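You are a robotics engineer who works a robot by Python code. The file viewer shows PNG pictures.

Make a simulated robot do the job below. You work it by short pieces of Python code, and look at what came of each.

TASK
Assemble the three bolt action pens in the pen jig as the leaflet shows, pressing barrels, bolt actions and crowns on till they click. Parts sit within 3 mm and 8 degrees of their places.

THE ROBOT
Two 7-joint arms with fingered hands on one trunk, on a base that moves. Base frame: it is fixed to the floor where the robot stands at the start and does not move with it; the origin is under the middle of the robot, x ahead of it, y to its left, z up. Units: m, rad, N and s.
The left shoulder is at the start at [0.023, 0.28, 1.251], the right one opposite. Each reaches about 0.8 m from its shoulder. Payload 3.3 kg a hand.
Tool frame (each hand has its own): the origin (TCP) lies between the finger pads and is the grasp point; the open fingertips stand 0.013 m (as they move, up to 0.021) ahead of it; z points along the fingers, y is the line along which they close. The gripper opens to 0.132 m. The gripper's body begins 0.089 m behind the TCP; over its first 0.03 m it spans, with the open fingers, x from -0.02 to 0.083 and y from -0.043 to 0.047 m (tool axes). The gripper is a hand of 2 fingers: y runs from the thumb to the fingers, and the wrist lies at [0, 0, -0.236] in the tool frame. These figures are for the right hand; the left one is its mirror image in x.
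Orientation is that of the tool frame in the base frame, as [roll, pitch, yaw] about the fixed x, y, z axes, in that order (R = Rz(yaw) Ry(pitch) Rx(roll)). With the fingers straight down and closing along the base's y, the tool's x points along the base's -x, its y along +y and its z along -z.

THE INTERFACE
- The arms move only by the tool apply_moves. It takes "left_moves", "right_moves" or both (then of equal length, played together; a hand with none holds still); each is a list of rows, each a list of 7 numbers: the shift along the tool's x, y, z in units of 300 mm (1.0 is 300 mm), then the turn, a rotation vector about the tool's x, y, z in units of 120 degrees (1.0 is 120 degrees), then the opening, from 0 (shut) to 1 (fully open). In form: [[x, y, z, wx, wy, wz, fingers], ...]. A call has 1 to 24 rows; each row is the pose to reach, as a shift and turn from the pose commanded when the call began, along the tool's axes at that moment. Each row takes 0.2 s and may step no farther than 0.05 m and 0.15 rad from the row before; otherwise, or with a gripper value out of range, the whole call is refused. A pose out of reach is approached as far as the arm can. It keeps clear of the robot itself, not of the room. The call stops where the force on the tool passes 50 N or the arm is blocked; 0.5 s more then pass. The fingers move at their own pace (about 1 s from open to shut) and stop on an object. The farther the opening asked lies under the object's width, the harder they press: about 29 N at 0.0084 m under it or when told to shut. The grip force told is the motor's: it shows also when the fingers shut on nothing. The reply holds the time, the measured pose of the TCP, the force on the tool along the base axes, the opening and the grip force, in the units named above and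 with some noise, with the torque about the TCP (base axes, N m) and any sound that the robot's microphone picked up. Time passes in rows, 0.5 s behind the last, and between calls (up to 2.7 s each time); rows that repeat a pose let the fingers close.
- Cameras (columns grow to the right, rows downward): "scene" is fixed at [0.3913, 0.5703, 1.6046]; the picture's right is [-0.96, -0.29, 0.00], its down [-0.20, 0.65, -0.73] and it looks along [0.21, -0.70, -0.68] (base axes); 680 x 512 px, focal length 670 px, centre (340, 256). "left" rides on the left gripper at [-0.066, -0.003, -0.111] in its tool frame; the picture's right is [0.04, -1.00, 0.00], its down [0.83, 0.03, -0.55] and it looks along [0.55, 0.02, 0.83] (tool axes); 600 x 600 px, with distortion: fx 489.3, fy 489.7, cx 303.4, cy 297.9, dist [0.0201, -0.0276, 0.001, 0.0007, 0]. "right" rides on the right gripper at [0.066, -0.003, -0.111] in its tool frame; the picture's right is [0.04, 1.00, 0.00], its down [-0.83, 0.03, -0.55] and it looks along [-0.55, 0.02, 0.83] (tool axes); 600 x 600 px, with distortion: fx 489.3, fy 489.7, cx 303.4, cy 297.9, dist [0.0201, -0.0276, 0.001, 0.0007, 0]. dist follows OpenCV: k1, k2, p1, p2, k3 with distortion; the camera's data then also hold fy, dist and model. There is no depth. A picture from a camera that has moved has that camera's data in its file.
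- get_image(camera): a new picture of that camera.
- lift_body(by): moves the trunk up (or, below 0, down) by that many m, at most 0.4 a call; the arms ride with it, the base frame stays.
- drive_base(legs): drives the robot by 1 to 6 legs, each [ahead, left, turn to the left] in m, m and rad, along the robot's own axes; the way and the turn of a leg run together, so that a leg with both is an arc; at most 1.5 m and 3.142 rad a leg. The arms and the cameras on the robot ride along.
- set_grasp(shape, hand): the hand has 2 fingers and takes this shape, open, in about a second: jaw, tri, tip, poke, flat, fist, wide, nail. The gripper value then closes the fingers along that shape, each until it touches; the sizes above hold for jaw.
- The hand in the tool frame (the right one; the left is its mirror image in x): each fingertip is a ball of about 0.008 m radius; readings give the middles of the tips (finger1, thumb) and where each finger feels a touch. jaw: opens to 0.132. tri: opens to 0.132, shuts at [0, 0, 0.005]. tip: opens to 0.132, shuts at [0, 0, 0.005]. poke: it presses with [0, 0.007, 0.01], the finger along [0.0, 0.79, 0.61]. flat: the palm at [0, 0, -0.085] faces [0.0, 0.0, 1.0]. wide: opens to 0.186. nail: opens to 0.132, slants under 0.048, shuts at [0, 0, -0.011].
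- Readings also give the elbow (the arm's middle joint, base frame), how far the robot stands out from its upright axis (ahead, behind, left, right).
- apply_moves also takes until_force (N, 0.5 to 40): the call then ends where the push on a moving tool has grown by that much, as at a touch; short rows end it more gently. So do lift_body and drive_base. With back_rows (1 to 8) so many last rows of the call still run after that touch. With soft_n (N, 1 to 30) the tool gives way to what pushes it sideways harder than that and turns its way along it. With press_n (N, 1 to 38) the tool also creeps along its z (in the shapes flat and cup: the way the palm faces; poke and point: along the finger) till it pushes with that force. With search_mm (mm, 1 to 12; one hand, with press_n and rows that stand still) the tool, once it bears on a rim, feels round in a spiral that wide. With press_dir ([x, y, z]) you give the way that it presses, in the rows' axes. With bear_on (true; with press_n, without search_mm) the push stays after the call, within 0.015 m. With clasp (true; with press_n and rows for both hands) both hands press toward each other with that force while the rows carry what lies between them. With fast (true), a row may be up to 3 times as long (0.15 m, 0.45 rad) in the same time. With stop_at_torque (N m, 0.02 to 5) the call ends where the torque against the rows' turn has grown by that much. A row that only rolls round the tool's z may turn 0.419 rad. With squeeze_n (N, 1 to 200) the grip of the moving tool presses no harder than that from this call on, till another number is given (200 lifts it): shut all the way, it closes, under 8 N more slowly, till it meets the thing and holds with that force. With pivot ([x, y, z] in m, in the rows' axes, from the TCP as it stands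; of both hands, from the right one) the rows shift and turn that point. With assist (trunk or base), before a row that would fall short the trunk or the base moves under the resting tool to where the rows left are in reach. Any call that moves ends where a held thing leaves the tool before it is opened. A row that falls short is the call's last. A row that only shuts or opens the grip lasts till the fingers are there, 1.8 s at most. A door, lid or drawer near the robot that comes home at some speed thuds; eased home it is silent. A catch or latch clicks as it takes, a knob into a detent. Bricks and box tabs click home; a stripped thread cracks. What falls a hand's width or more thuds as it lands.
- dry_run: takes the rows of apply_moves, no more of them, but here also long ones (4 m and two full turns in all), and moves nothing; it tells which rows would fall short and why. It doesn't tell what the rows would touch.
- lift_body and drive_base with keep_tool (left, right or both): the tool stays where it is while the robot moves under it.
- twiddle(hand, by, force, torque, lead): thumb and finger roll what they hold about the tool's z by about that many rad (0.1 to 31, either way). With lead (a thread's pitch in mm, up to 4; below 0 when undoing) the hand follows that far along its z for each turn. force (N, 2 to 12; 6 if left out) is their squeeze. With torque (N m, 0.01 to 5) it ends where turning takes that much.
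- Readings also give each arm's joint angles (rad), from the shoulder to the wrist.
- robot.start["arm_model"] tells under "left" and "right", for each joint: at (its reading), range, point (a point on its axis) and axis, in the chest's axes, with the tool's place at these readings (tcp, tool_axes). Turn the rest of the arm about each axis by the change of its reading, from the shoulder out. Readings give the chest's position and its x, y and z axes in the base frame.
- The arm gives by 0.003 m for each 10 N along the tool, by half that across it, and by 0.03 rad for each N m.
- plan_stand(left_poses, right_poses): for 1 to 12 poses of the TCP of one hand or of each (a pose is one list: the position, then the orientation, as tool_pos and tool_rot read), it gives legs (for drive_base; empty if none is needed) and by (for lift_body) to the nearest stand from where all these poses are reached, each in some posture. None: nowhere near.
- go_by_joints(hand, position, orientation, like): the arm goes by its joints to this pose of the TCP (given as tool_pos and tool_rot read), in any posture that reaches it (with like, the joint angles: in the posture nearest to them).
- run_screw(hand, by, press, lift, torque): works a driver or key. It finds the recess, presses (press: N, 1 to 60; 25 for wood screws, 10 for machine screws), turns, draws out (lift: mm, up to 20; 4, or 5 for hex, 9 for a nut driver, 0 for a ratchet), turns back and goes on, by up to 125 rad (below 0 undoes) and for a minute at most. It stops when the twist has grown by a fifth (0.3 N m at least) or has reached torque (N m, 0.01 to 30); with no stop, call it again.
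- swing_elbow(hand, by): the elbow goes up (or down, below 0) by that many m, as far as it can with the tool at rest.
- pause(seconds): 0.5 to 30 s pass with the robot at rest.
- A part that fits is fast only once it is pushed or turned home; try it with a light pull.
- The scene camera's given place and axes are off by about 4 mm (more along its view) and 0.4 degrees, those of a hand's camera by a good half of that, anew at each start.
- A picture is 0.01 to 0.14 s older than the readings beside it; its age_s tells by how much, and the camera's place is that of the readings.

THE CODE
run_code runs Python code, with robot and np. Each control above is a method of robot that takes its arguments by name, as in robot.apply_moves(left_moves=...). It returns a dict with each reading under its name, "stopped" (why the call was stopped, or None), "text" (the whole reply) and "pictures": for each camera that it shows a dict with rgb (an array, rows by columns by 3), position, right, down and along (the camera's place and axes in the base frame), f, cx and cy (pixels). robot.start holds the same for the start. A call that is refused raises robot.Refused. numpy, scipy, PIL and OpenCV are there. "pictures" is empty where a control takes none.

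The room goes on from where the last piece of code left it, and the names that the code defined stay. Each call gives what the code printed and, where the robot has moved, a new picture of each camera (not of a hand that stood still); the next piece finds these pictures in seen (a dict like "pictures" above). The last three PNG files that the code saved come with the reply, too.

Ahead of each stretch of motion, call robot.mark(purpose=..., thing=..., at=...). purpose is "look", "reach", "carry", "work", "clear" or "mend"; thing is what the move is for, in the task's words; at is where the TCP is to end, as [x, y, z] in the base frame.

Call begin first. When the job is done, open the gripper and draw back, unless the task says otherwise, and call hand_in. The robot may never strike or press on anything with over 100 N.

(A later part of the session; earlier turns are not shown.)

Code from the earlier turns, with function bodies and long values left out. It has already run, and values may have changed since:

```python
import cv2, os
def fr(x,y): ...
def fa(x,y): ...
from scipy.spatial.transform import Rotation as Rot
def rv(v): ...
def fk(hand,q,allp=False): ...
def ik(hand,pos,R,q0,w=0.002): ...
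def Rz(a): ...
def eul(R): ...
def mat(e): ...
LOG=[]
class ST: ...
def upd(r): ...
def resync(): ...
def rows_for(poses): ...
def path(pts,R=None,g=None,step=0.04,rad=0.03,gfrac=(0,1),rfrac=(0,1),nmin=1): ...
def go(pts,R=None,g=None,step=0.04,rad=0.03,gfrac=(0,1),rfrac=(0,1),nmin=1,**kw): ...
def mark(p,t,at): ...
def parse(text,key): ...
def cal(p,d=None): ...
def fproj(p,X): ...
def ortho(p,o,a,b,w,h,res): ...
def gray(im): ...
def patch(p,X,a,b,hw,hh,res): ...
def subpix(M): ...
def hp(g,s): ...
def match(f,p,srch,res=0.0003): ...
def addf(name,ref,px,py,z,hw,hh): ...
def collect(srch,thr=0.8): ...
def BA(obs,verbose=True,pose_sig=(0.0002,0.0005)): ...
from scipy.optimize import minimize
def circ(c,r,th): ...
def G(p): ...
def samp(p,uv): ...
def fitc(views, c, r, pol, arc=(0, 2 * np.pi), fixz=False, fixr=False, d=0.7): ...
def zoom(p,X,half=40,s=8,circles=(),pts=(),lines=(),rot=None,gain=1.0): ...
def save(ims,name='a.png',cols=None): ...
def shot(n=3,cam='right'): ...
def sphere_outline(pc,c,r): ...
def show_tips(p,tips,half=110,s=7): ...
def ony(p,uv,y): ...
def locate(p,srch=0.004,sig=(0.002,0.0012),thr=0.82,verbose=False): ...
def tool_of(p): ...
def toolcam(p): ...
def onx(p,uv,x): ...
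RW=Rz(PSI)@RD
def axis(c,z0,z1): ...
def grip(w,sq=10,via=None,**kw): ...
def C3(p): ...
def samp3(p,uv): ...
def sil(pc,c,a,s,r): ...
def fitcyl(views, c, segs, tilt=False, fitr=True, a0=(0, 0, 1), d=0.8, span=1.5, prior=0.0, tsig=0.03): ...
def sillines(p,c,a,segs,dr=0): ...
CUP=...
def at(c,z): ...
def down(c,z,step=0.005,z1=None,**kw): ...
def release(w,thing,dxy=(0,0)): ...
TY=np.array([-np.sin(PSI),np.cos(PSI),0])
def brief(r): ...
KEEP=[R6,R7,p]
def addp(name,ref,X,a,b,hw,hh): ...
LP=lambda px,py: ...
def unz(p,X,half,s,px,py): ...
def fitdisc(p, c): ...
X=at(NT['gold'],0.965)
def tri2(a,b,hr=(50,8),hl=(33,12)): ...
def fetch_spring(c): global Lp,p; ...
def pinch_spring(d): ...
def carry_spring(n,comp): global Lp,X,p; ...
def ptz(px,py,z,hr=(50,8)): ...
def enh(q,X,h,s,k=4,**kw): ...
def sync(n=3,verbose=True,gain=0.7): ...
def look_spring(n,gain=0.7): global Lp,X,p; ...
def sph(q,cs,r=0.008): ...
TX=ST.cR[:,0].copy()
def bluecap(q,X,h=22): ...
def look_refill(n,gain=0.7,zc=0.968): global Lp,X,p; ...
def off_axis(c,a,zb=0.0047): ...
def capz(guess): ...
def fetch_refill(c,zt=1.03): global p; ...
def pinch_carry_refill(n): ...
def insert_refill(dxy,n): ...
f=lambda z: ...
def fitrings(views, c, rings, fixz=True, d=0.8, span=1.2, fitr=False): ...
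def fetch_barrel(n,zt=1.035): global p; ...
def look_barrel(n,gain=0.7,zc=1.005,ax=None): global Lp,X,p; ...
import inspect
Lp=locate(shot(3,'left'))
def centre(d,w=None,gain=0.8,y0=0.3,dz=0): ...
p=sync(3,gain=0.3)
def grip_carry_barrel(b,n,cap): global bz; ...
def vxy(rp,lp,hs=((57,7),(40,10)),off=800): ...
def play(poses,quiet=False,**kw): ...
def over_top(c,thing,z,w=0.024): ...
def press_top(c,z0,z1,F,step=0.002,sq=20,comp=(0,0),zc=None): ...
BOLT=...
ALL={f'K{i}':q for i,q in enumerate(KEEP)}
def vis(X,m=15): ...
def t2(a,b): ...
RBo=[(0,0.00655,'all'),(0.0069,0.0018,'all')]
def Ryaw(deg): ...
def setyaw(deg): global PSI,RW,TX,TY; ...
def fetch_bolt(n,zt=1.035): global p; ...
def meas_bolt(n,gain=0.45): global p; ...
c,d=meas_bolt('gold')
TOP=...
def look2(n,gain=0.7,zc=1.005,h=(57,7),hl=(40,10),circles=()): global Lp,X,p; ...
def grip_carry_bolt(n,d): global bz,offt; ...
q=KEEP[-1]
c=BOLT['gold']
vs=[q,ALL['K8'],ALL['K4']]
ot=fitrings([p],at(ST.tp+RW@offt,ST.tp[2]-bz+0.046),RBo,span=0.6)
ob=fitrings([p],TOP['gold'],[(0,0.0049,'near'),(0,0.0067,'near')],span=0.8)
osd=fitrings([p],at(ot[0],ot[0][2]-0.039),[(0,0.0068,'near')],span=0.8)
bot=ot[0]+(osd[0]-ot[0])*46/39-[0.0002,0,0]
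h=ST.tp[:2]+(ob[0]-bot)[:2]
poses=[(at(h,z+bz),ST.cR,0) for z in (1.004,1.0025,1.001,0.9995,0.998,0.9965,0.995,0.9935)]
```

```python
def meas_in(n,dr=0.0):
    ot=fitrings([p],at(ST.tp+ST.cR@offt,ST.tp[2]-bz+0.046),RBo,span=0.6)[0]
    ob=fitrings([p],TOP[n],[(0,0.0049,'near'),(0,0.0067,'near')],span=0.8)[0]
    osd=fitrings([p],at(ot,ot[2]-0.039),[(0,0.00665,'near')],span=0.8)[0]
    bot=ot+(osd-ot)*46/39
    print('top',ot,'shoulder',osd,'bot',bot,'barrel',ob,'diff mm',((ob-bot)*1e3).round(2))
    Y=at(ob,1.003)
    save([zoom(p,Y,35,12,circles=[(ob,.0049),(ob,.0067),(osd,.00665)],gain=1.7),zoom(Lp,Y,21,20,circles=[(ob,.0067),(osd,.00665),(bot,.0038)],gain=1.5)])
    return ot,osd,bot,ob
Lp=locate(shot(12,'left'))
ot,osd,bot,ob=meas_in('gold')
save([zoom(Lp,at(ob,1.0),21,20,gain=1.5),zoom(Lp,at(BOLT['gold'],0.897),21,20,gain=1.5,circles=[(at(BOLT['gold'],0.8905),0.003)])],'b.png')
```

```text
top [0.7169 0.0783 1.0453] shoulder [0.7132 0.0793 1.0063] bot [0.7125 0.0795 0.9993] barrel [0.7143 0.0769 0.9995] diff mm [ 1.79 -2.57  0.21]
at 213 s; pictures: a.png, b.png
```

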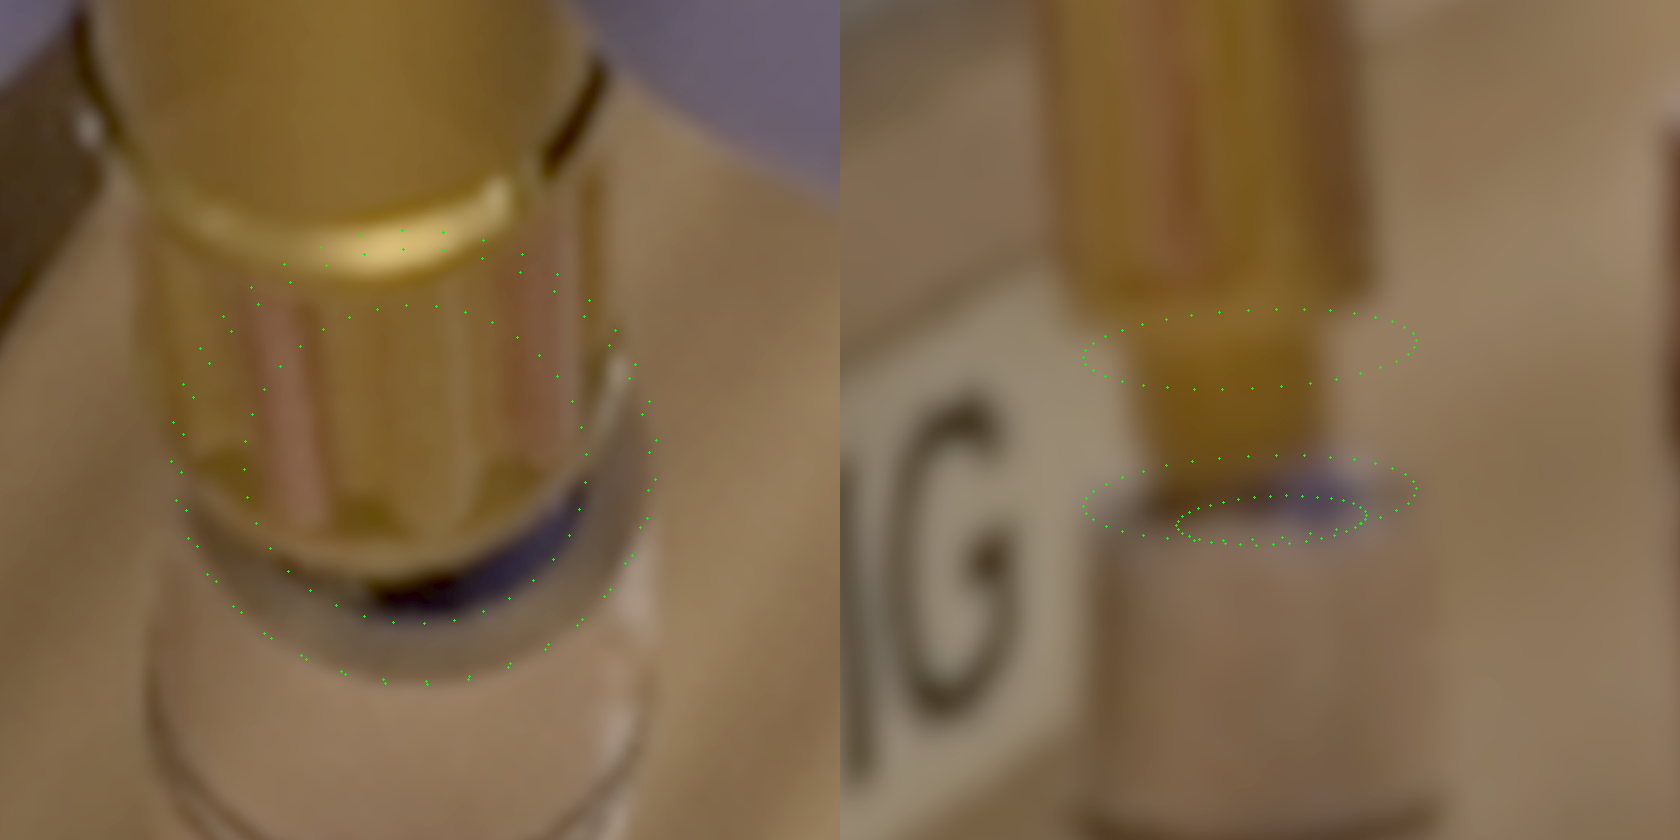

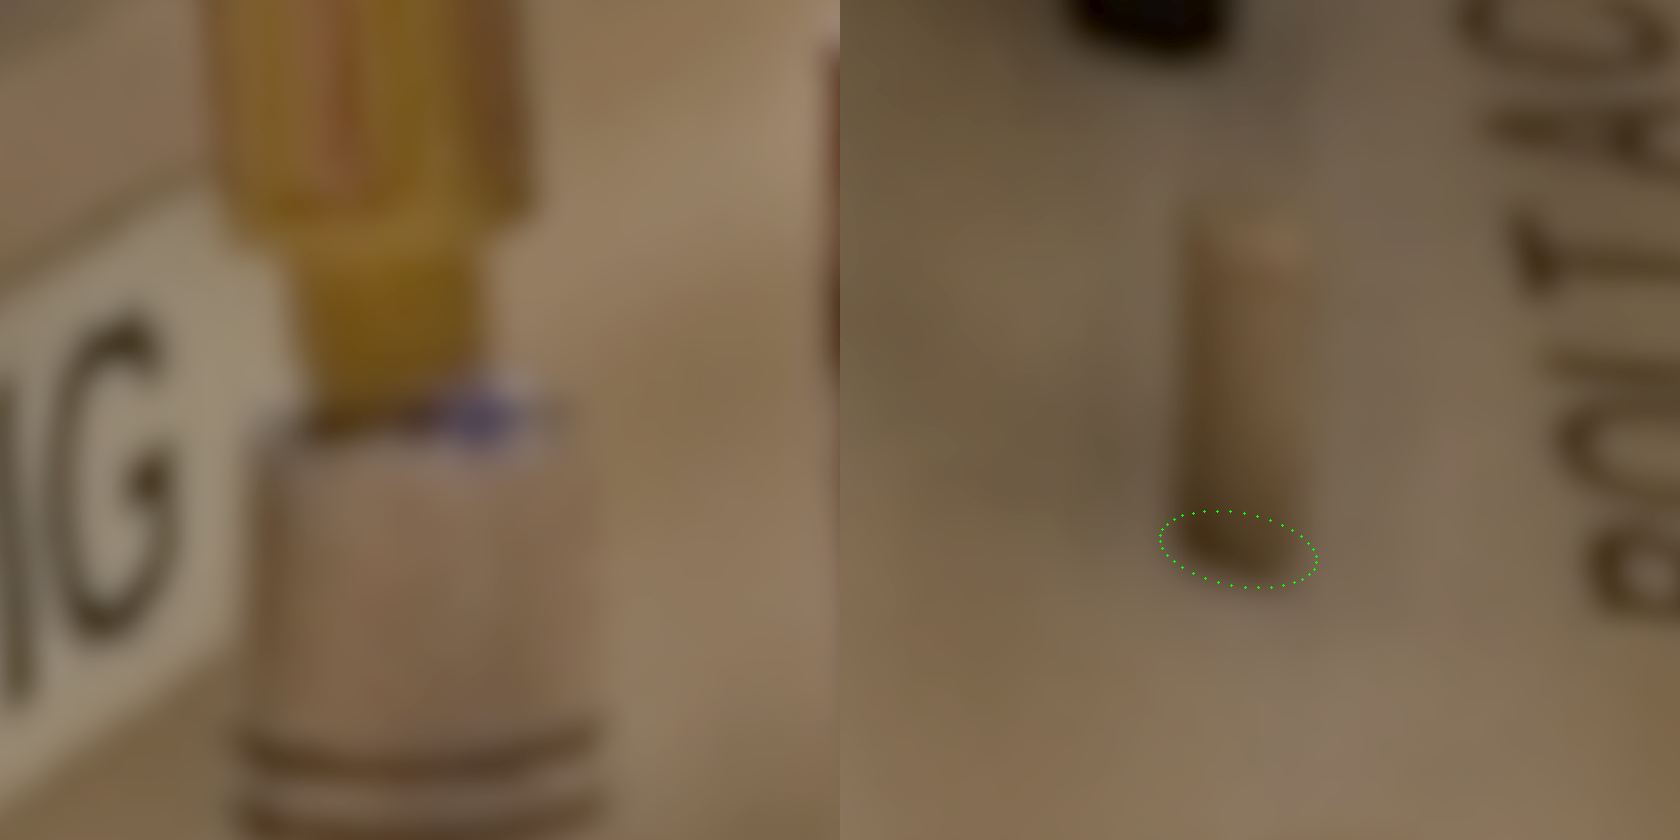

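```python
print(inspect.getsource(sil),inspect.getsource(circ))
def tcirc(c,a,r,th):
    a=a/np.linalg.norm(a); e1=np.array([1.,0,0])-a*a[0]; e1/=np.linalg.norm(e1); e2=np.cross(a,e1)
    return c+r*(np.cos(th)[:,None]*e1+np.sin(th)[:,None]*e2)
def feats(pc,c,a,F):
    out=[]
    for f in F:
        if f[0]=='r':
            _,s,r,wh=f[:4]; cc=c+a*s; az=np.arctan2(*(pc['position']-cc)[1::-1])
            th={'all':np.linspace(0,2*np.pi,48,endpoint=False),'near':az+np.linspace(-1.25,1.25,24),'nn':az+np.linspace(-0.8,0.8,16),'far':az+np.pi+np.linspace(-1.4,1.4,24)}[wh]
            P_=tcirc(cc,a,r,th); out.append((P_,tcirc(cc,a,r,th+1e-3)))
        else:
            _,s0,s1,r0,r1=f[:5]; n=max(5,int(abs(s1-s0)/0.0008))
            Ps,_=sil(pc,c,a,np.linspace(s0,s1,n),np.linspace(r0,r1,n))
            for P_ in Ps: out.append((P_,P_+a*1e-4))
    return out
def fitbody(views,Fs,c,a=(0,0,1),free=(1,1,1,1,1),sig=(3,3,2,3,3),starts=((0,0,0),),dd0=1.5):
    c=np.array(c,float); a=np.array(a,float); pcs=[cal(q) for q in views]; fr=np.array(free,float)
    def un(x):
        x=x*fr; aa=a+np.array([x[3],x[4],0])*0.025; return c+x[:3]*1e-3,aa/np.linalg.norm(aa)
    def cost(x,dd):
        cc,aa=un(x); t=0
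        for q,pc,F in zip(views,pcs,Fs):
            for P_,Q_ in feats(pc,cc,aa,F):
                u=fproj(pc,P_); tg=fproj(pc,Q_)-u; n=np.stack([tg[:,1],-tg[:,0]],-1); n/=np.linalg.norm(n,axis=1)[:,None]
                t+=np.sqrt(np.linalg.norm(samp3(q,u+dd*n)-samp3(q,u-dd*n),axis=1)+1).sum()/30
        return -t+0.5*np.sum((x/np.array(sig))**2)
    best=None
    for s0 in starts:
        x=np.r_[s0,0,0].astype(float)
        s=minimize(cost,x,args=(dd0,),method='Nelder-Mead',options=dict(initial_simplex=x+np.vstack([np.zeros(5),np.eye(5)*0.4]),xatol=0.03,fatol=1e-2,maxfev=250))
        if best is None or s.fun<best.fun: best=s
    x=best.x
    s=minimize(cost,x,args=(0.8,),method='Nelder-Mead',options=dict(initial_simplex=x+np.vstack([np.zeros(5),np.eye(5)*0.15]),xatol=0.01,fatol=1e-4,maxfev=700))
    return (*un(s.x),-s.fun)
def draw(q,X,h,s,bodies,gain=1.5,pts=()):
    im=np.ascontiguousarray(zoom(q,X,h,s,gain=gain,pts=pts)); pc=cal(q); u=fproj(pc,np.array(X,float)); o=np.round(u)-h
    for c,a,F in bodies:
        for P_,_ in feats(pc,np.array(c,float),np.array(a,float),F):
            for w in (fproj(pc,P_)-o)*s+(s-1)/2:
                if q['cam']!='scene': w=2*h*s-1-w
                cv2.circle(im,(int(round(w[0])),int(round(w[1]))),1,(0,255,0),-1)
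    return im
FBr=[('r',.046,.00655,'all'),('r',.0529,.0018,'all'),('r',.0285,.0066,'nn'),('r',.007,.0064,'nn')]
FBl=[('s',.009,.025,.0064,.0064),('s',.002,.0062,.0037,.004),('r',.0285,.0066,'nn'),('r',.007,.0063,'near')]
c0=at(BOLT['gold'],0.8905)
save([draw(KEEP[-1],c0+[0,0,.025],60,7,[(c0,(0,0,1),FBr)]),draw(ALL['K8'],c0+[0,0,.025],60,7,[(c0,(0,0,1),FBr+FBl)])],'b.png')
cb,ab,sc=fitbody([p,Lp],[FBr,FBl],[0.7146,0.0772,1.0007],(0.04,0.02,1),starts=[(0,0,0),(0.5,0.5,0),(-.5,.5,0),(0.5,-.5,0)]); print(cb,ab,sc)
save([draw(p,cb+[0,0,.022],60,7,[(cb,ab,FBr)]),draw(Lp,cb+[0,0,.018],35,12,[(cb,ab,FBl)])])
```

```text
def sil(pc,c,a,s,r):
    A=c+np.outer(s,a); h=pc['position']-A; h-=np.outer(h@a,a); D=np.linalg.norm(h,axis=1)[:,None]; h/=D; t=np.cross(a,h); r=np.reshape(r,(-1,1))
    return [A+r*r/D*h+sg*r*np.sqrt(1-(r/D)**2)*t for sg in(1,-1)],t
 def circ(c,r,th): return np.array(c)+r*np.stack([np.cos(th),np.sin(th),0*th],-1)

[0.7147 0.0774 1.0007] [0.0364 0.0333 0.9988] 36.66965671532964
at 213 s; pictures: b.png, a.png
```

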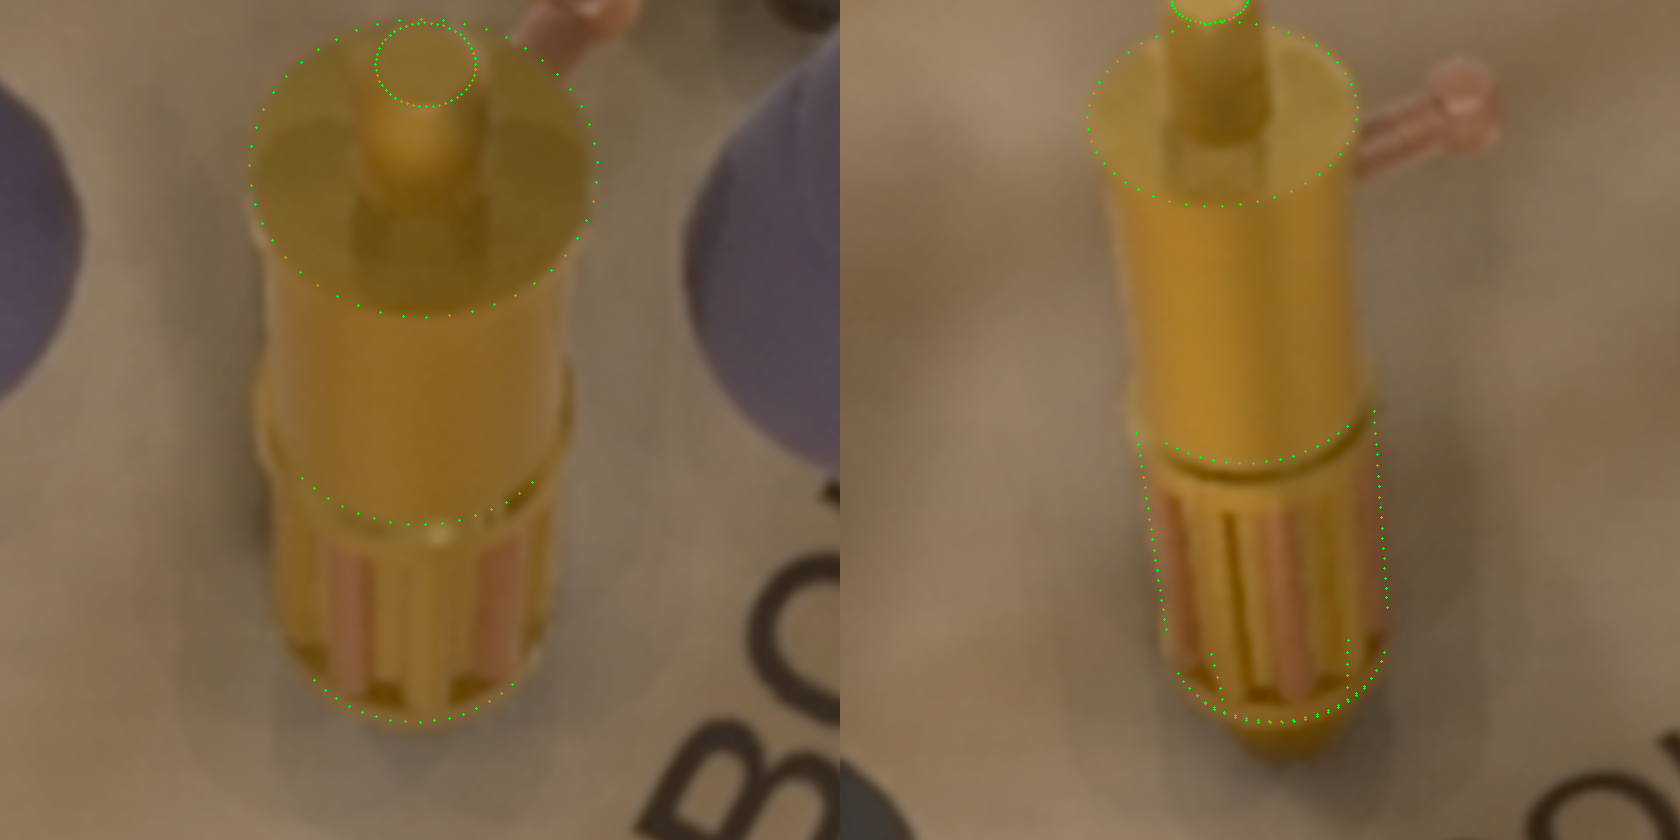

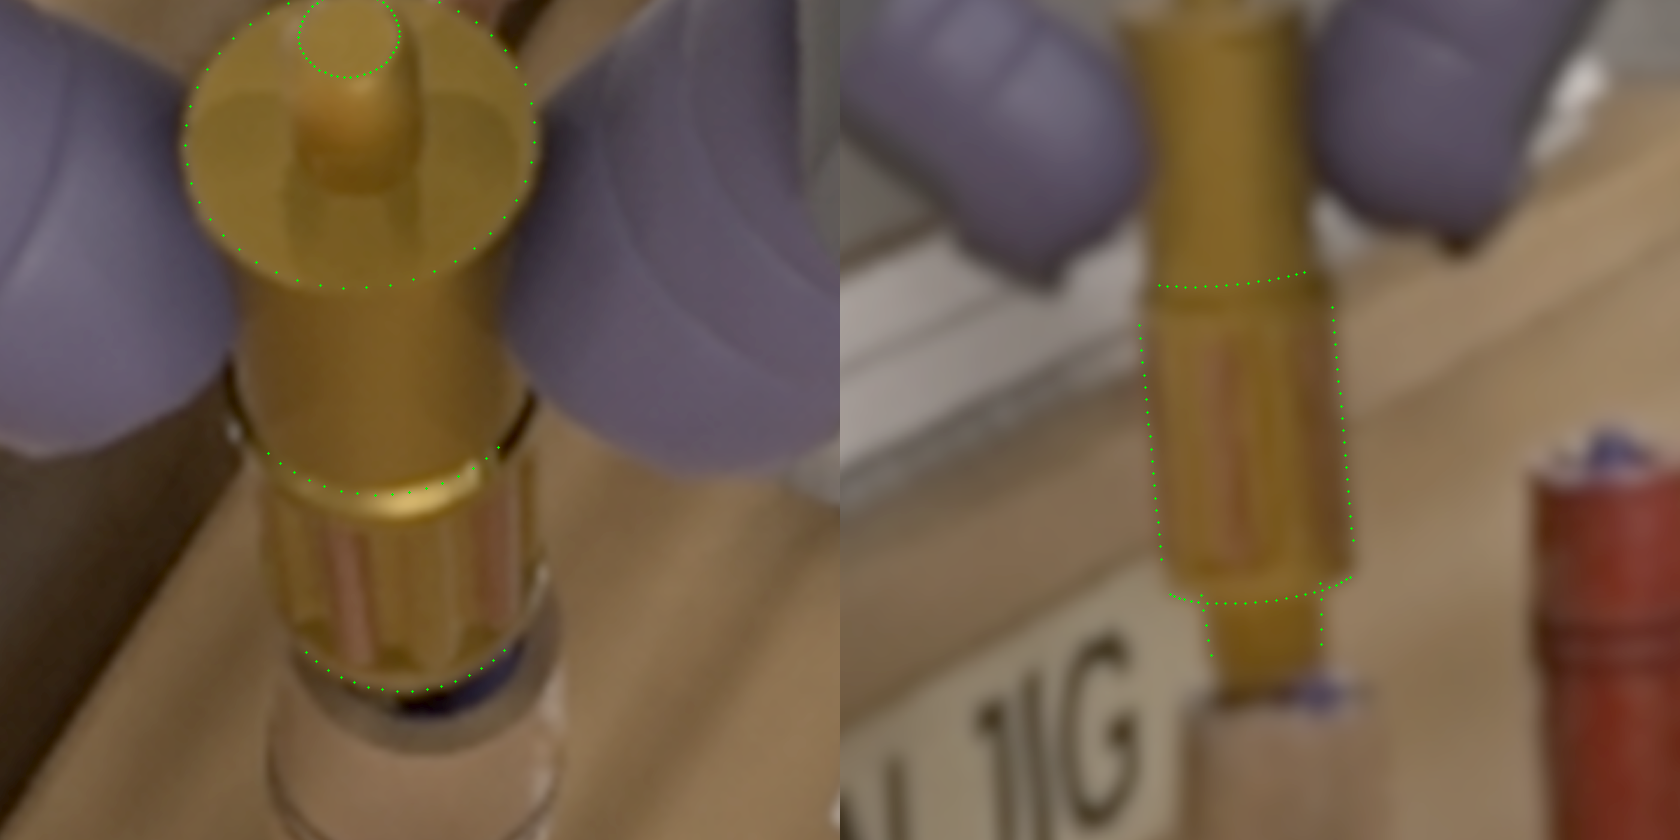

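```python
FBr=[('r',.046,.00655,'all'),('r',.0529,.0018,'all'),('r',.028,.0066,'nn'),('r',.0068,.00655,'nn')]
FBl=[('s',.009,.025,.0064,.0064),('s',.002,.0062,.0037,.004),('r',.028,.0066,'nn'),('r',.007,.0063,'near')]
def upright(cb,ab,tgt,at_=(0,0,1),frac=1.0):
    at_=np.array(at_,float); at_/=np.linalg.norm(at_); Q=rv(frac*np.cross(ab,at_))
    return np.array(tgt)+Q@(ST.tp-cb),Q@ST.cR
def fit_bolt(n,cb,ab,starts=((0,0,0),(0.6,0.6,0),(-.6,.6,0),(0.6,-.6,0),(-.6,-.6,0)),bar=True):
    cb,ab,sc=fitbody([p,Lp],[FBr,FBl],cb,ab,starts=starts)
    ob=fitrings([p],TOP[n],[(0,0.0049,'near'),(0,0.0067,'near')],span=0.6)[0] if bar else TOP[n]
    d=(cb-ob)*1e3; print('bolt',cb,'axis',ab,round(sc,1),'barrel',ob,'bolt-barrel mm',d.round(2),'TX,TY',(d@TX).round(2),(d@TY).round(2))
    FB=[('r',0,.0049,'near'),('r',0,.0067,'near')]
    save([draw(p,cb+[0,0,.012],50,8,[(cb,ab,FBr),(ob,(0,0,1),FB)]),draw(Lp,cb+[0,0,.008],25,16,[(cb,ab,FBl),(ob,(0,0,1),FB[1:])])])
    return cb,ab,ob
def inhand(cb,ab):
    global HB
    Rt=tool_of(p)[1]; HB=(Rt.T@(cb-ST.tp),Rt.T@ab)
def pred():
    Rt=tool_of(p)[1]; return ST.tp+Rt@HB[0],Rt@HB[1]
inhand(cb,ab); TOP['gold']=ob
tgt=np.array([0.71305,0.0769,1.003]); t,R=upright(cb,ab,tgt)
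mark('mend','gold bolt action',t)
r=play([(ST.cp+[0,0,0.0025],ST.cR,0),(t+[0,0,0.0003],R,0),(t,R,0)])
p=sync(4,gain=0.45); Lp=locate(shot(8,'left'))
cb,ab,ob=fit_bolt('gold',*pred()); inhand(cb,ab)
```

```text
t 213.5 pos [0.7102 0.0745 1.0453] F [0.7, 0.8, -1.2] T [0.02, 0.03, 0.01] w 0.0097 gf 6.3 stop None fingertips: [[-0.0002, 0.0131, 0.005], [0.0, -0.0118, 0.0035]] | touch: [[-0.0001, 0.0065, 0.0048], [-0.0006, -0.0056, 0.0042]]
 true tcp [0.7105 0.0767 1.0462] vs cmd mm [-0.76  0.33  0.75] rot err [ 3.8  2.2 -3.5] nf 9
bolt [0.7119 0.0791 1.0042] axis [ 0.0033 -0.0311  0.9995] 35.2 barrel [0.7143 0.0771 0.9995] bolt-barrel mm [-2.39  1.99  4.72] TX,TY 2.81 -1.32
at 213 s; pictures: scene, right, a.png
```

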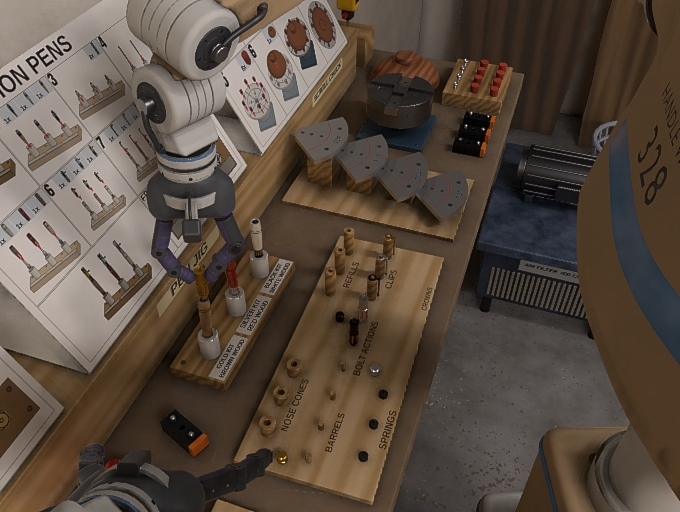

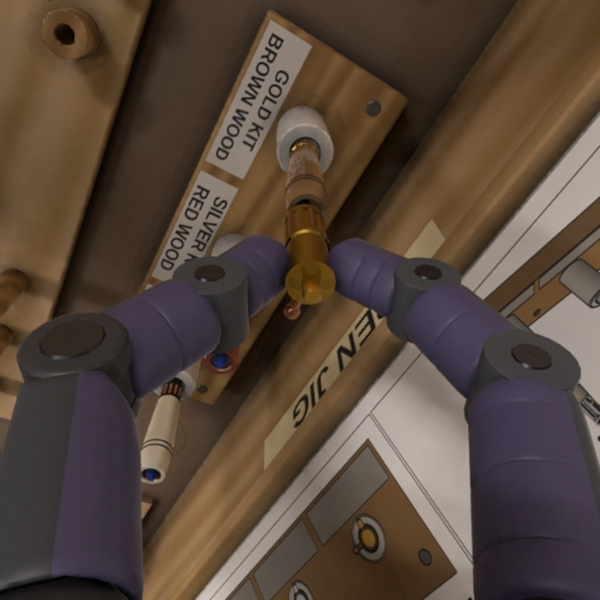

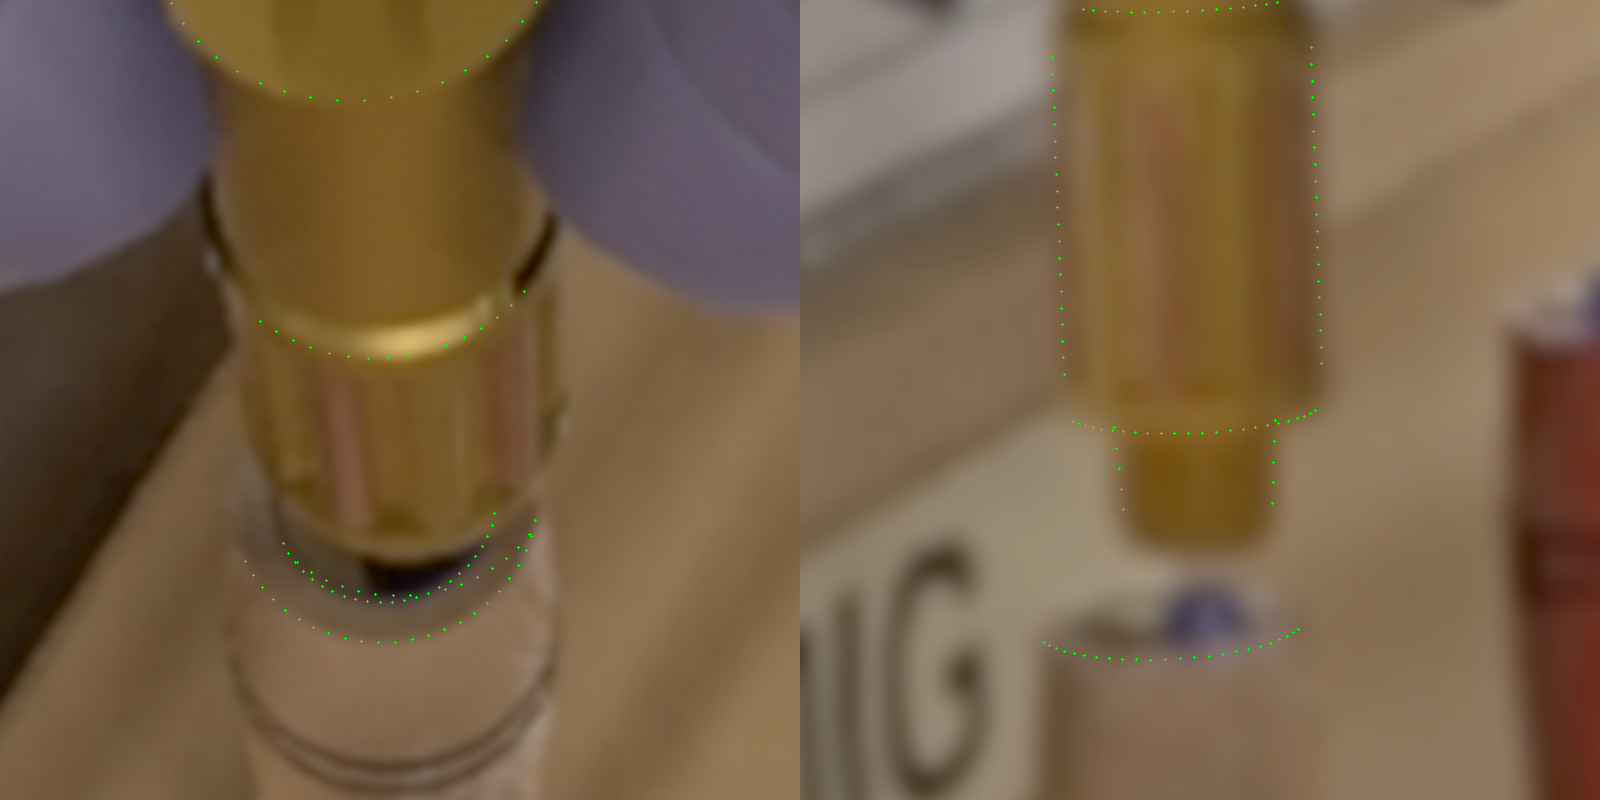

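```python
bz=ST.tp[2]-1.0042; c0=ST.cp.copy(); dzc=ST.cp[2]-ST.tp[2]
mark('carry','gold bolt action',at(c0,0.996+bz))
sched=[(1.0027,-0.2,0),(1.0012,-0.3,0),(1.000,-0.4,0.2),(0.999,-0.6,0.6),(0.998,-0.9,1.0),(0.997,-1.1,1.3),(0.9958,-1.1,1.3),(0.9945,-1.1,1.3),(0.993,-1.1,1.3)]
r=play([(at(c0+1e-3*(a*TX+b*TY),z+bz+dzc),ST.cR,0) for z,a,b in sched],until_force=3.5)
p=sync(4,gain=0.45); Lp=locate(shot(8,'left')); print('bottom',ST.tp[2]-bz)
X=at(ob,1.005); save([zoom(p,X+[0,0,.008],50,8,gain=1.5),zoom(Lp,X+[0,0,.003],25,16,gain=1.5,lines=axis(CUP['gold'],0.9365,1.07))])
```

```text
t 215.5 pos [0.7135 0.0759 1.0345] F [0.6, 0.1, 1.9] T [0.01, 0.04, 0.0] w 0.0097 gf 5.9 stop None fingertips: [[-0.0002, 0.0131, 0.005], [0.0, -0.0118, 0.0035]] | touch: [[0.0005, 0.0067, 0.0052], [-0.0013, -0.0062, 0.0042]]
 true tcp [0.7127 0.0764 1.0354] vs cmd mm [0.11 0.27 0.81] rot err [ 4.3  2.9 -3. ] nf 8
bottom 0.9933977799137028
at 216 s; pictures: scene, right, a.png
```

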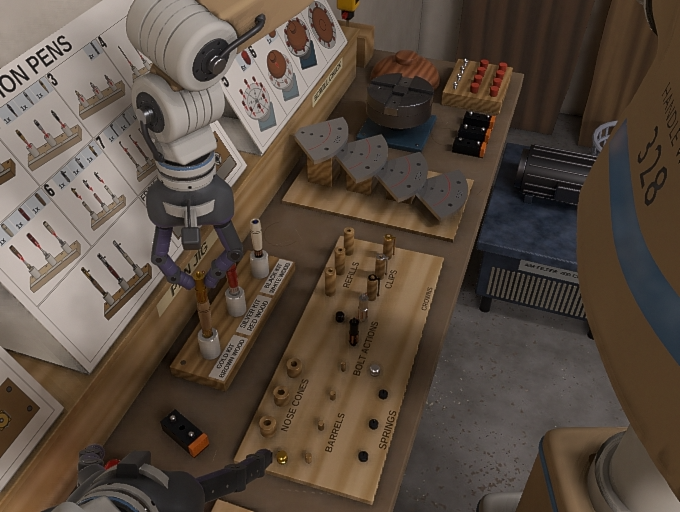

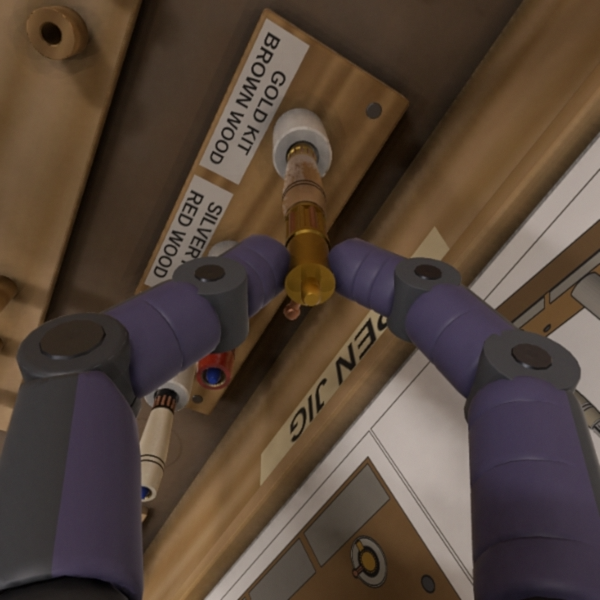

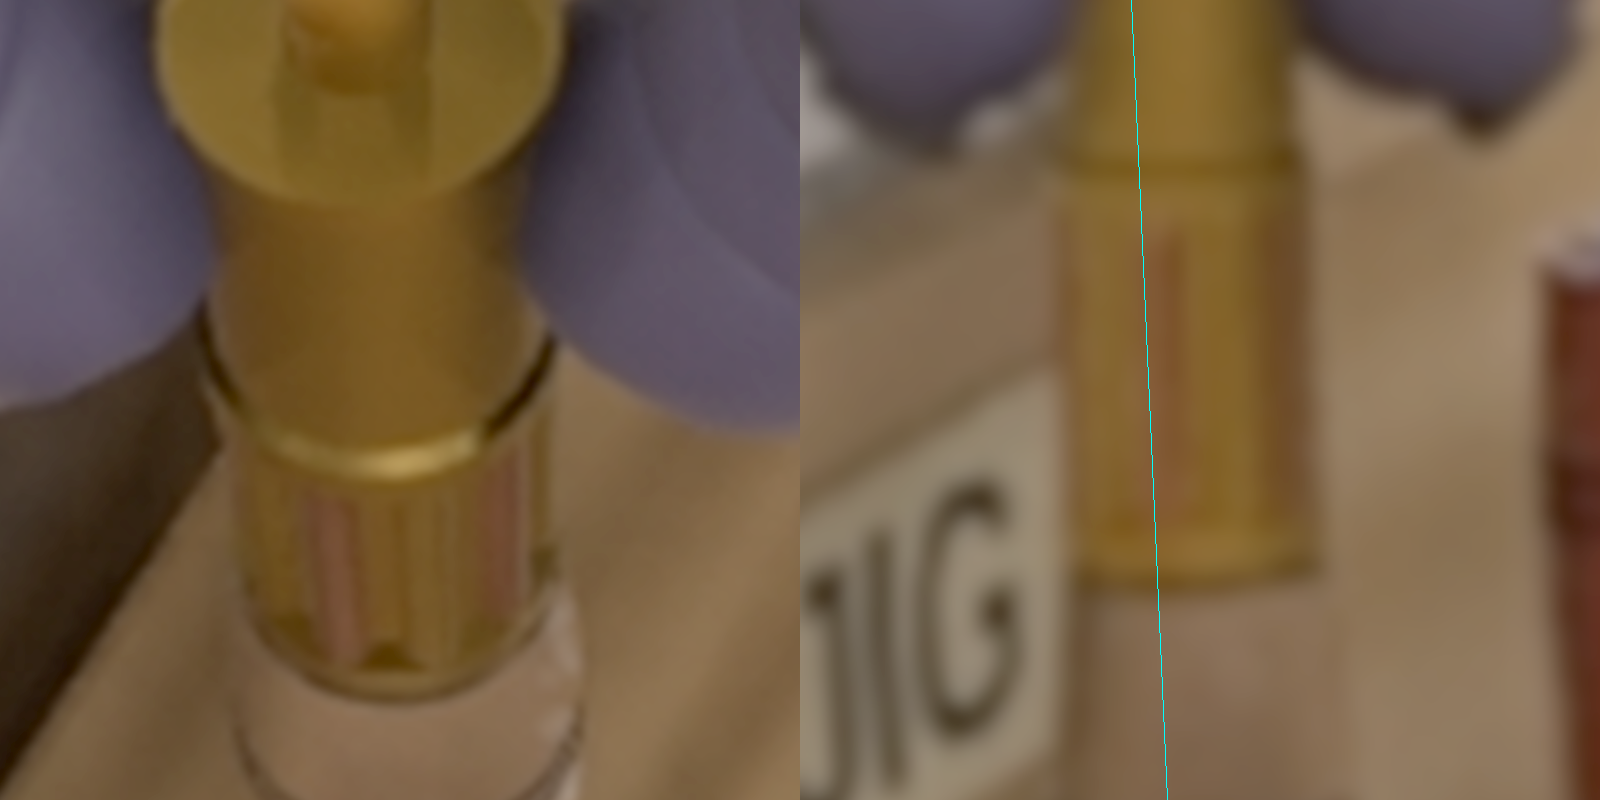

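```python
def knob(q,c,a=(0,0,1),y0=-92.5,show=False):
    # c: centre of the top face; find copper ball at 13.5 mm, 6 mm lower
    pc=cal(q); a=np.array(a,float); best=[]
    im=q['rgb'].astype(float); red=(im[...,0]-im[...,1])/(im[...,0]+im[...,1]+1)
    for y in np.arange(y0-25,y0+25,0.25):
        K=c-0.006*a+0.0135*np.array([np.cos(np.radians(y)),np.sin(np.radians(y)),0]); K[2]-=(K-c+0.006*a)[:2]@a[:2]
        u=fproj(pc,K); rr=0.0021*489/np.linalg.norm(K-pc['position'])
        th=np.linspace(0,2*np.pi,32,endpoint=False); n=np.stack([np.cos(th),np.sin(th)],-1)
        best.append((np.sqrt(np.linalg.norm(samp3(q,u+(rr+.9)*n)-samp3(q,u+(rr-.9)*n),axis=1)+1).mean(),y,K))
    b=max(best,key=lambda t:t[0]); return b[1],b[2]
def bolt_top(n,guess,fixz=True):
    o=fitrings([p],guess,RBo,span=0.8,fixz=fixz)[0]; y,K=knob(p,o)
    print('top',o,'off axis mm',((o-CUP[n])[:2]*1e3).round(2),'knob yaw',y); return o,y,K
cb,ab,sc=fitbody([p,Lp],[FBr[:2],FBl[:3]],[0.7140,0.0770,0.9936],(0,0,1),starts=[(0,0,0),(0.5,0.5,0),(-.5,.5,0),(0.5,-.5,0)]); print(cb,ab,sc)
o,y,K=bolt_top('gold',cb+ab*0.046)
save([draw(p,o,60,7,[(cb,ab,FBr)],pts=[K]),draw(Lp,cb+[0,0,.025],35,12,[(cb,ab,FBl)])])
```

```text
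[0.7146 0.0782 0.9937] [-0.0061 -0.0306  0.9995] 27.563338486382037
top [0.7143 0.0767 1.0397] off axis mm [-1.33 -3.48] knob yaw -83.0
at 216 s; pictures: a.png
```

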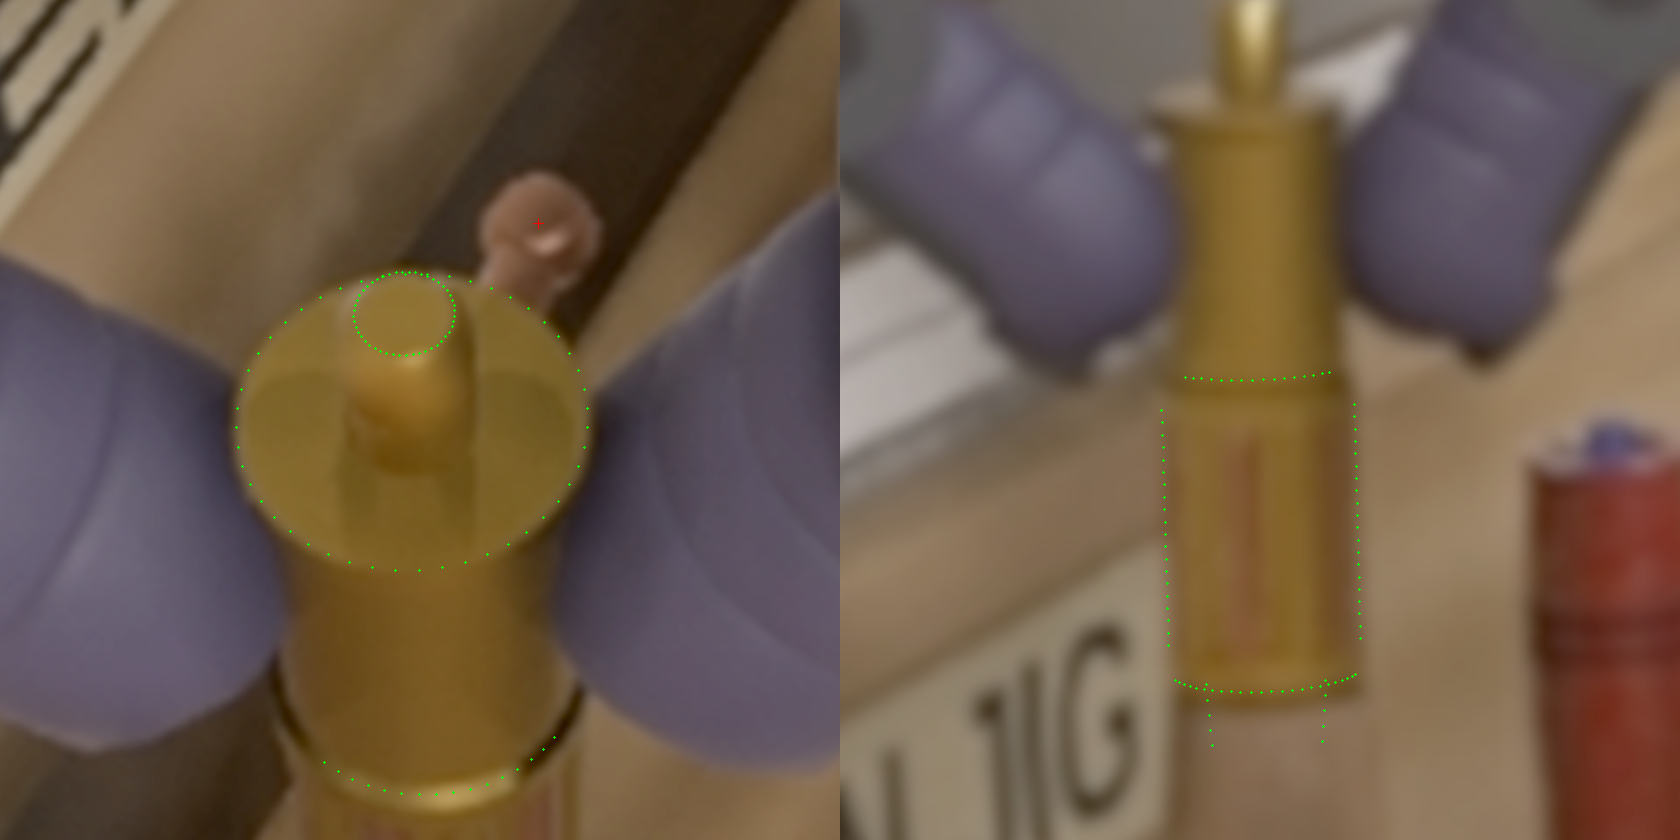

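```python
print(ST.r["right joints allow a turn about the tool's z of"])
def turn_hold(o,dyaw,to,ab=(0,0,1),dz=0,n=4,frac=1.0):
    Q=Rz(np.radians(dyaw))@rv(frac*np.cross(np.array(ab,float),[0,0,1.])); w=Rot.from_matrix(Q).as_rotvec(); poses=[]
    base=ST.cp-ST.tp; d=np.r_[(np.array(to)-o)[:2],dz]
    for k in range(1,n+1):
        e=(1-np.cos(np.pi*k/n))/2; Qk=rv(w*e)
        poses.append((o+d*e+Qk@(ST.tp-o)+base*np.array([0,0,1]),Qk@ST.cR,ST.g))
    return play(poses)
mark('work','gold bolt action',at(CUP['gold'],ST.cp[2]))
r=turn_hold(o,-9.5,CUP['gold'],ab)
p=sync(4,gain=0.45); Lp=locate(shot(8,'left'))
o,y,K=bolt_top('gold',at(CUP['gold'],o[2]))
save([zoom(p,o,60,7,pts=[K],circles=[(o,.00655)],gain=1.5),zoom(Lp,at(CUP['gold'],0.995),60,7,lines=axis(CUP['gold'],0.9365,1.07),gain=1.5)])
```

```text
[1.047, -5.585]
t 216.6 pos [0.7138 0.0798 1.0347] F [-0.3, 0.1, 3.1] T [-0.02, 0.02, -0.01] w 0.0097 gf 5.8 stop None fingertips: [[-0.0002, 0.0131, 0.005], [0.0, -0.0118, 0.0035]] | touch: [[0.0001, 0.0065, 0.0054], [0.0001, -0.0064, 0.0036]]
 true tcp [0.7142 0.0808 1.035 ] vs cmd mm [ 0.29  0.79 -0.01] rot err [3.3 5.4 2.2] nf 10
top [0.716  0.0813 1.0397] off axis mm [0.36 1.07] knob yaw -89.25
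at 217 s; pictures: scene, right, a.png
```

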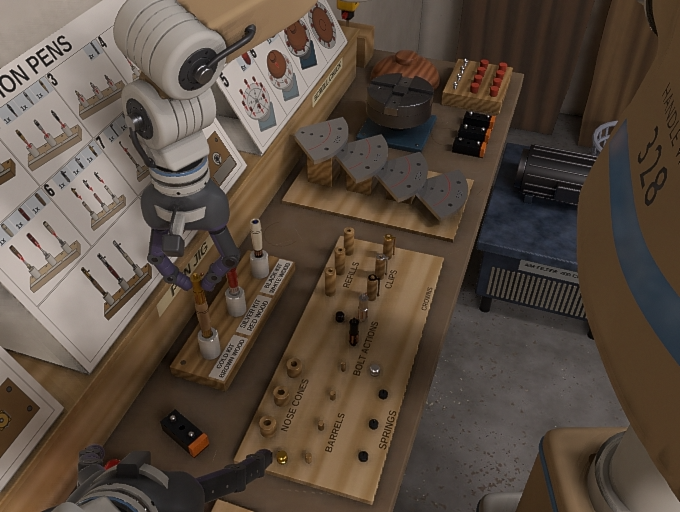

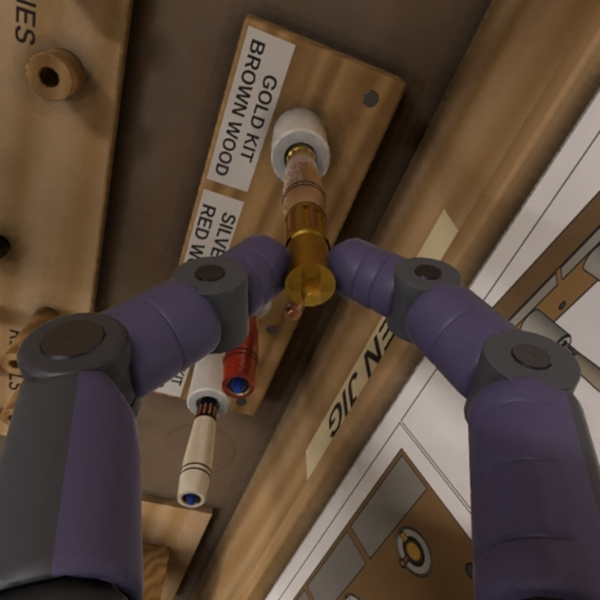

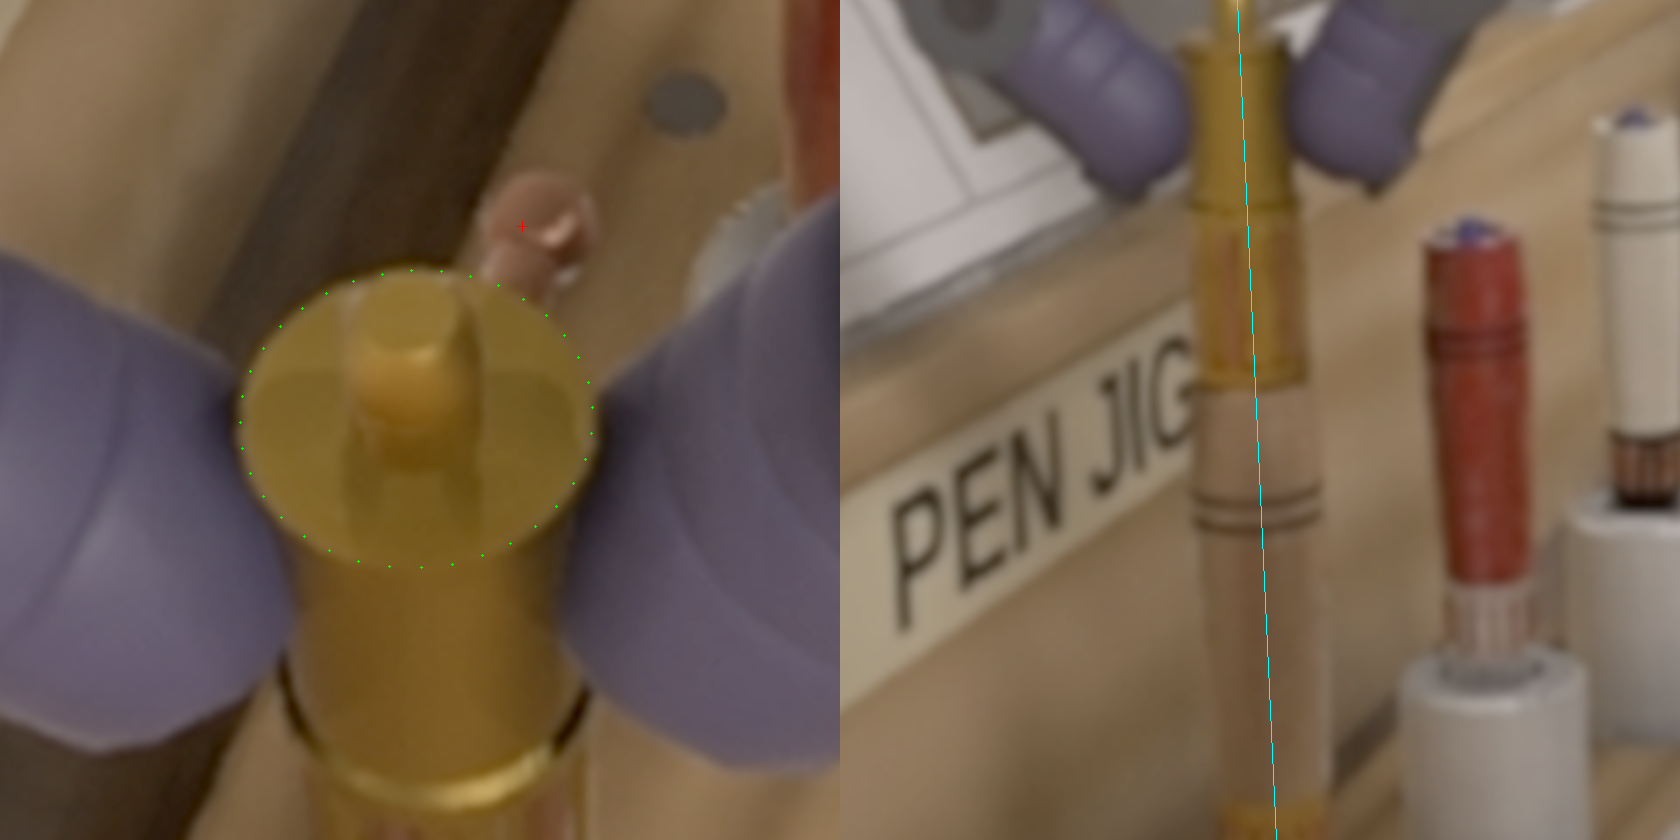

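```python
import re
for t in LOG:
    m=re.search(r'time_s[^\d]*([\d.]+)',t)
    if m and 148<float(m.group(1))<161:
        print([l for l in t.split('\n') if l.startswith(('time','right_tool_pos','right_wrist_force','right_width','right_gripper','right_touch','right_fingertips','heard','stopped','right_mean'))])
```

```text
['time_s: 148.6', 'right_tool_pos: [0.7157, 0.0789, 1.0009]', 'right_wrist_force: [-0.1, 0.8, -0.6]', 'right_width: 0.0115', 'right_gripper_force: 5.9', 'right_fingertips: [[0.0004, 0.0122, 0.0051], [-0.0009, -0.0139, 0.0051]]', 'right_touch: [[0.0005, 0.0076, 0.0044], [0.0009, -0.008, 0.0053]]']
['time_s: 150.1', 'right_tool_pos: [0.716, 0.081, 0.9973]', 'right_wrist_force: [0.0, -0.1, -0.5]', 'right_width: 0.0102', 'right_gripper_force: 6.4', 'right_fingertips: [[0.0003, 0.0098, 0.0042], [-0.0006, -0.0133, 0.0041]]', 'right_touch: [[-0.0002, 0.0058, 0.0044], [0.0004, -0.0078, 0.0037]]', "stopped in row 5 (right hand): the force on the tool changed by as much as was asked; the commanded pose now lies on the row's line, as far along as the tool got"]
['time_s: 152.2', 'right_tool_pos: [0.7151, 0.0789, 0.9859]', 'right_wrist_force: [0.7, 0.2, 4.7]', 'right_width: 0.0098', 'right_gripper_force: 28.7', 'right_fingertips: [[0.0003, 0.0094, 0.003], [0.0003, -0.0098, 0.0035]]', 'right_touch: [[0.0005, 0.0075, 0.0034], [0.0009, -0.0073, 0.0029]]']
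['time_s: 154.7', 'right_tool_pos: [0.7156, 0.0785, 1.0191]', 'right_wrist_force: [0.6, 0.4, 0.5]', 'right_width: 0.0212', 'right_gripper_force: 0.1', 'right_fingertips: [[0.0002, 0.018, 0.005], [-0.0001, -0.0186, 0.0053]]']
['time_s: 155.4', 'right_tool_pos: [0.7143, 0.0775, 1.0179]', 'right_wrist_force: [0.4, -0.2, -0.7]', 'right_width: 0.0066', 'right_gripper_force: 0.1', 'right_fingertips: [[-0.0002, 0.0123, 0.0046], [0.0001, -0.0109, 0.0055]]']
['time_s: 158.3', 'right_tool_pos: [0.7185, 0.0802, 1.0118]', 'right_wrist_force: [0.7, 0.0, 3.7]', 'right_width: 0.0', 'right_gripper_force: 20.0', 'right_fingertips: [[0.0001, 0.0077, 0.0055], [-0.0003, -0.0058, 0.0051]]', 'right_touch: [[0.0006, 0.0058, 0.0131], [0.0, -0.0052, 0.0122]]', 'heard: snap', "stopped in row 12 (right hand): the force on the tool changed by as much as was asked; the commanded pose now lies on the row's line, as far along as the tool got"]
['time_s: 159.8', 'right_tool_pos: [0.7119, 0.0765, 1.0285]', 'right_wrist_force: [0.0, 0.5, -0.1]', 'right_width: 0.0235', 'right_gripper_force: 0.0', 'right_fingertips: [[-0.0007, 0.0199, 0.0042], [0.0001, -0.0199, 0.006]]']
at 217 s; pictures: none, as the robot has not moved
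```

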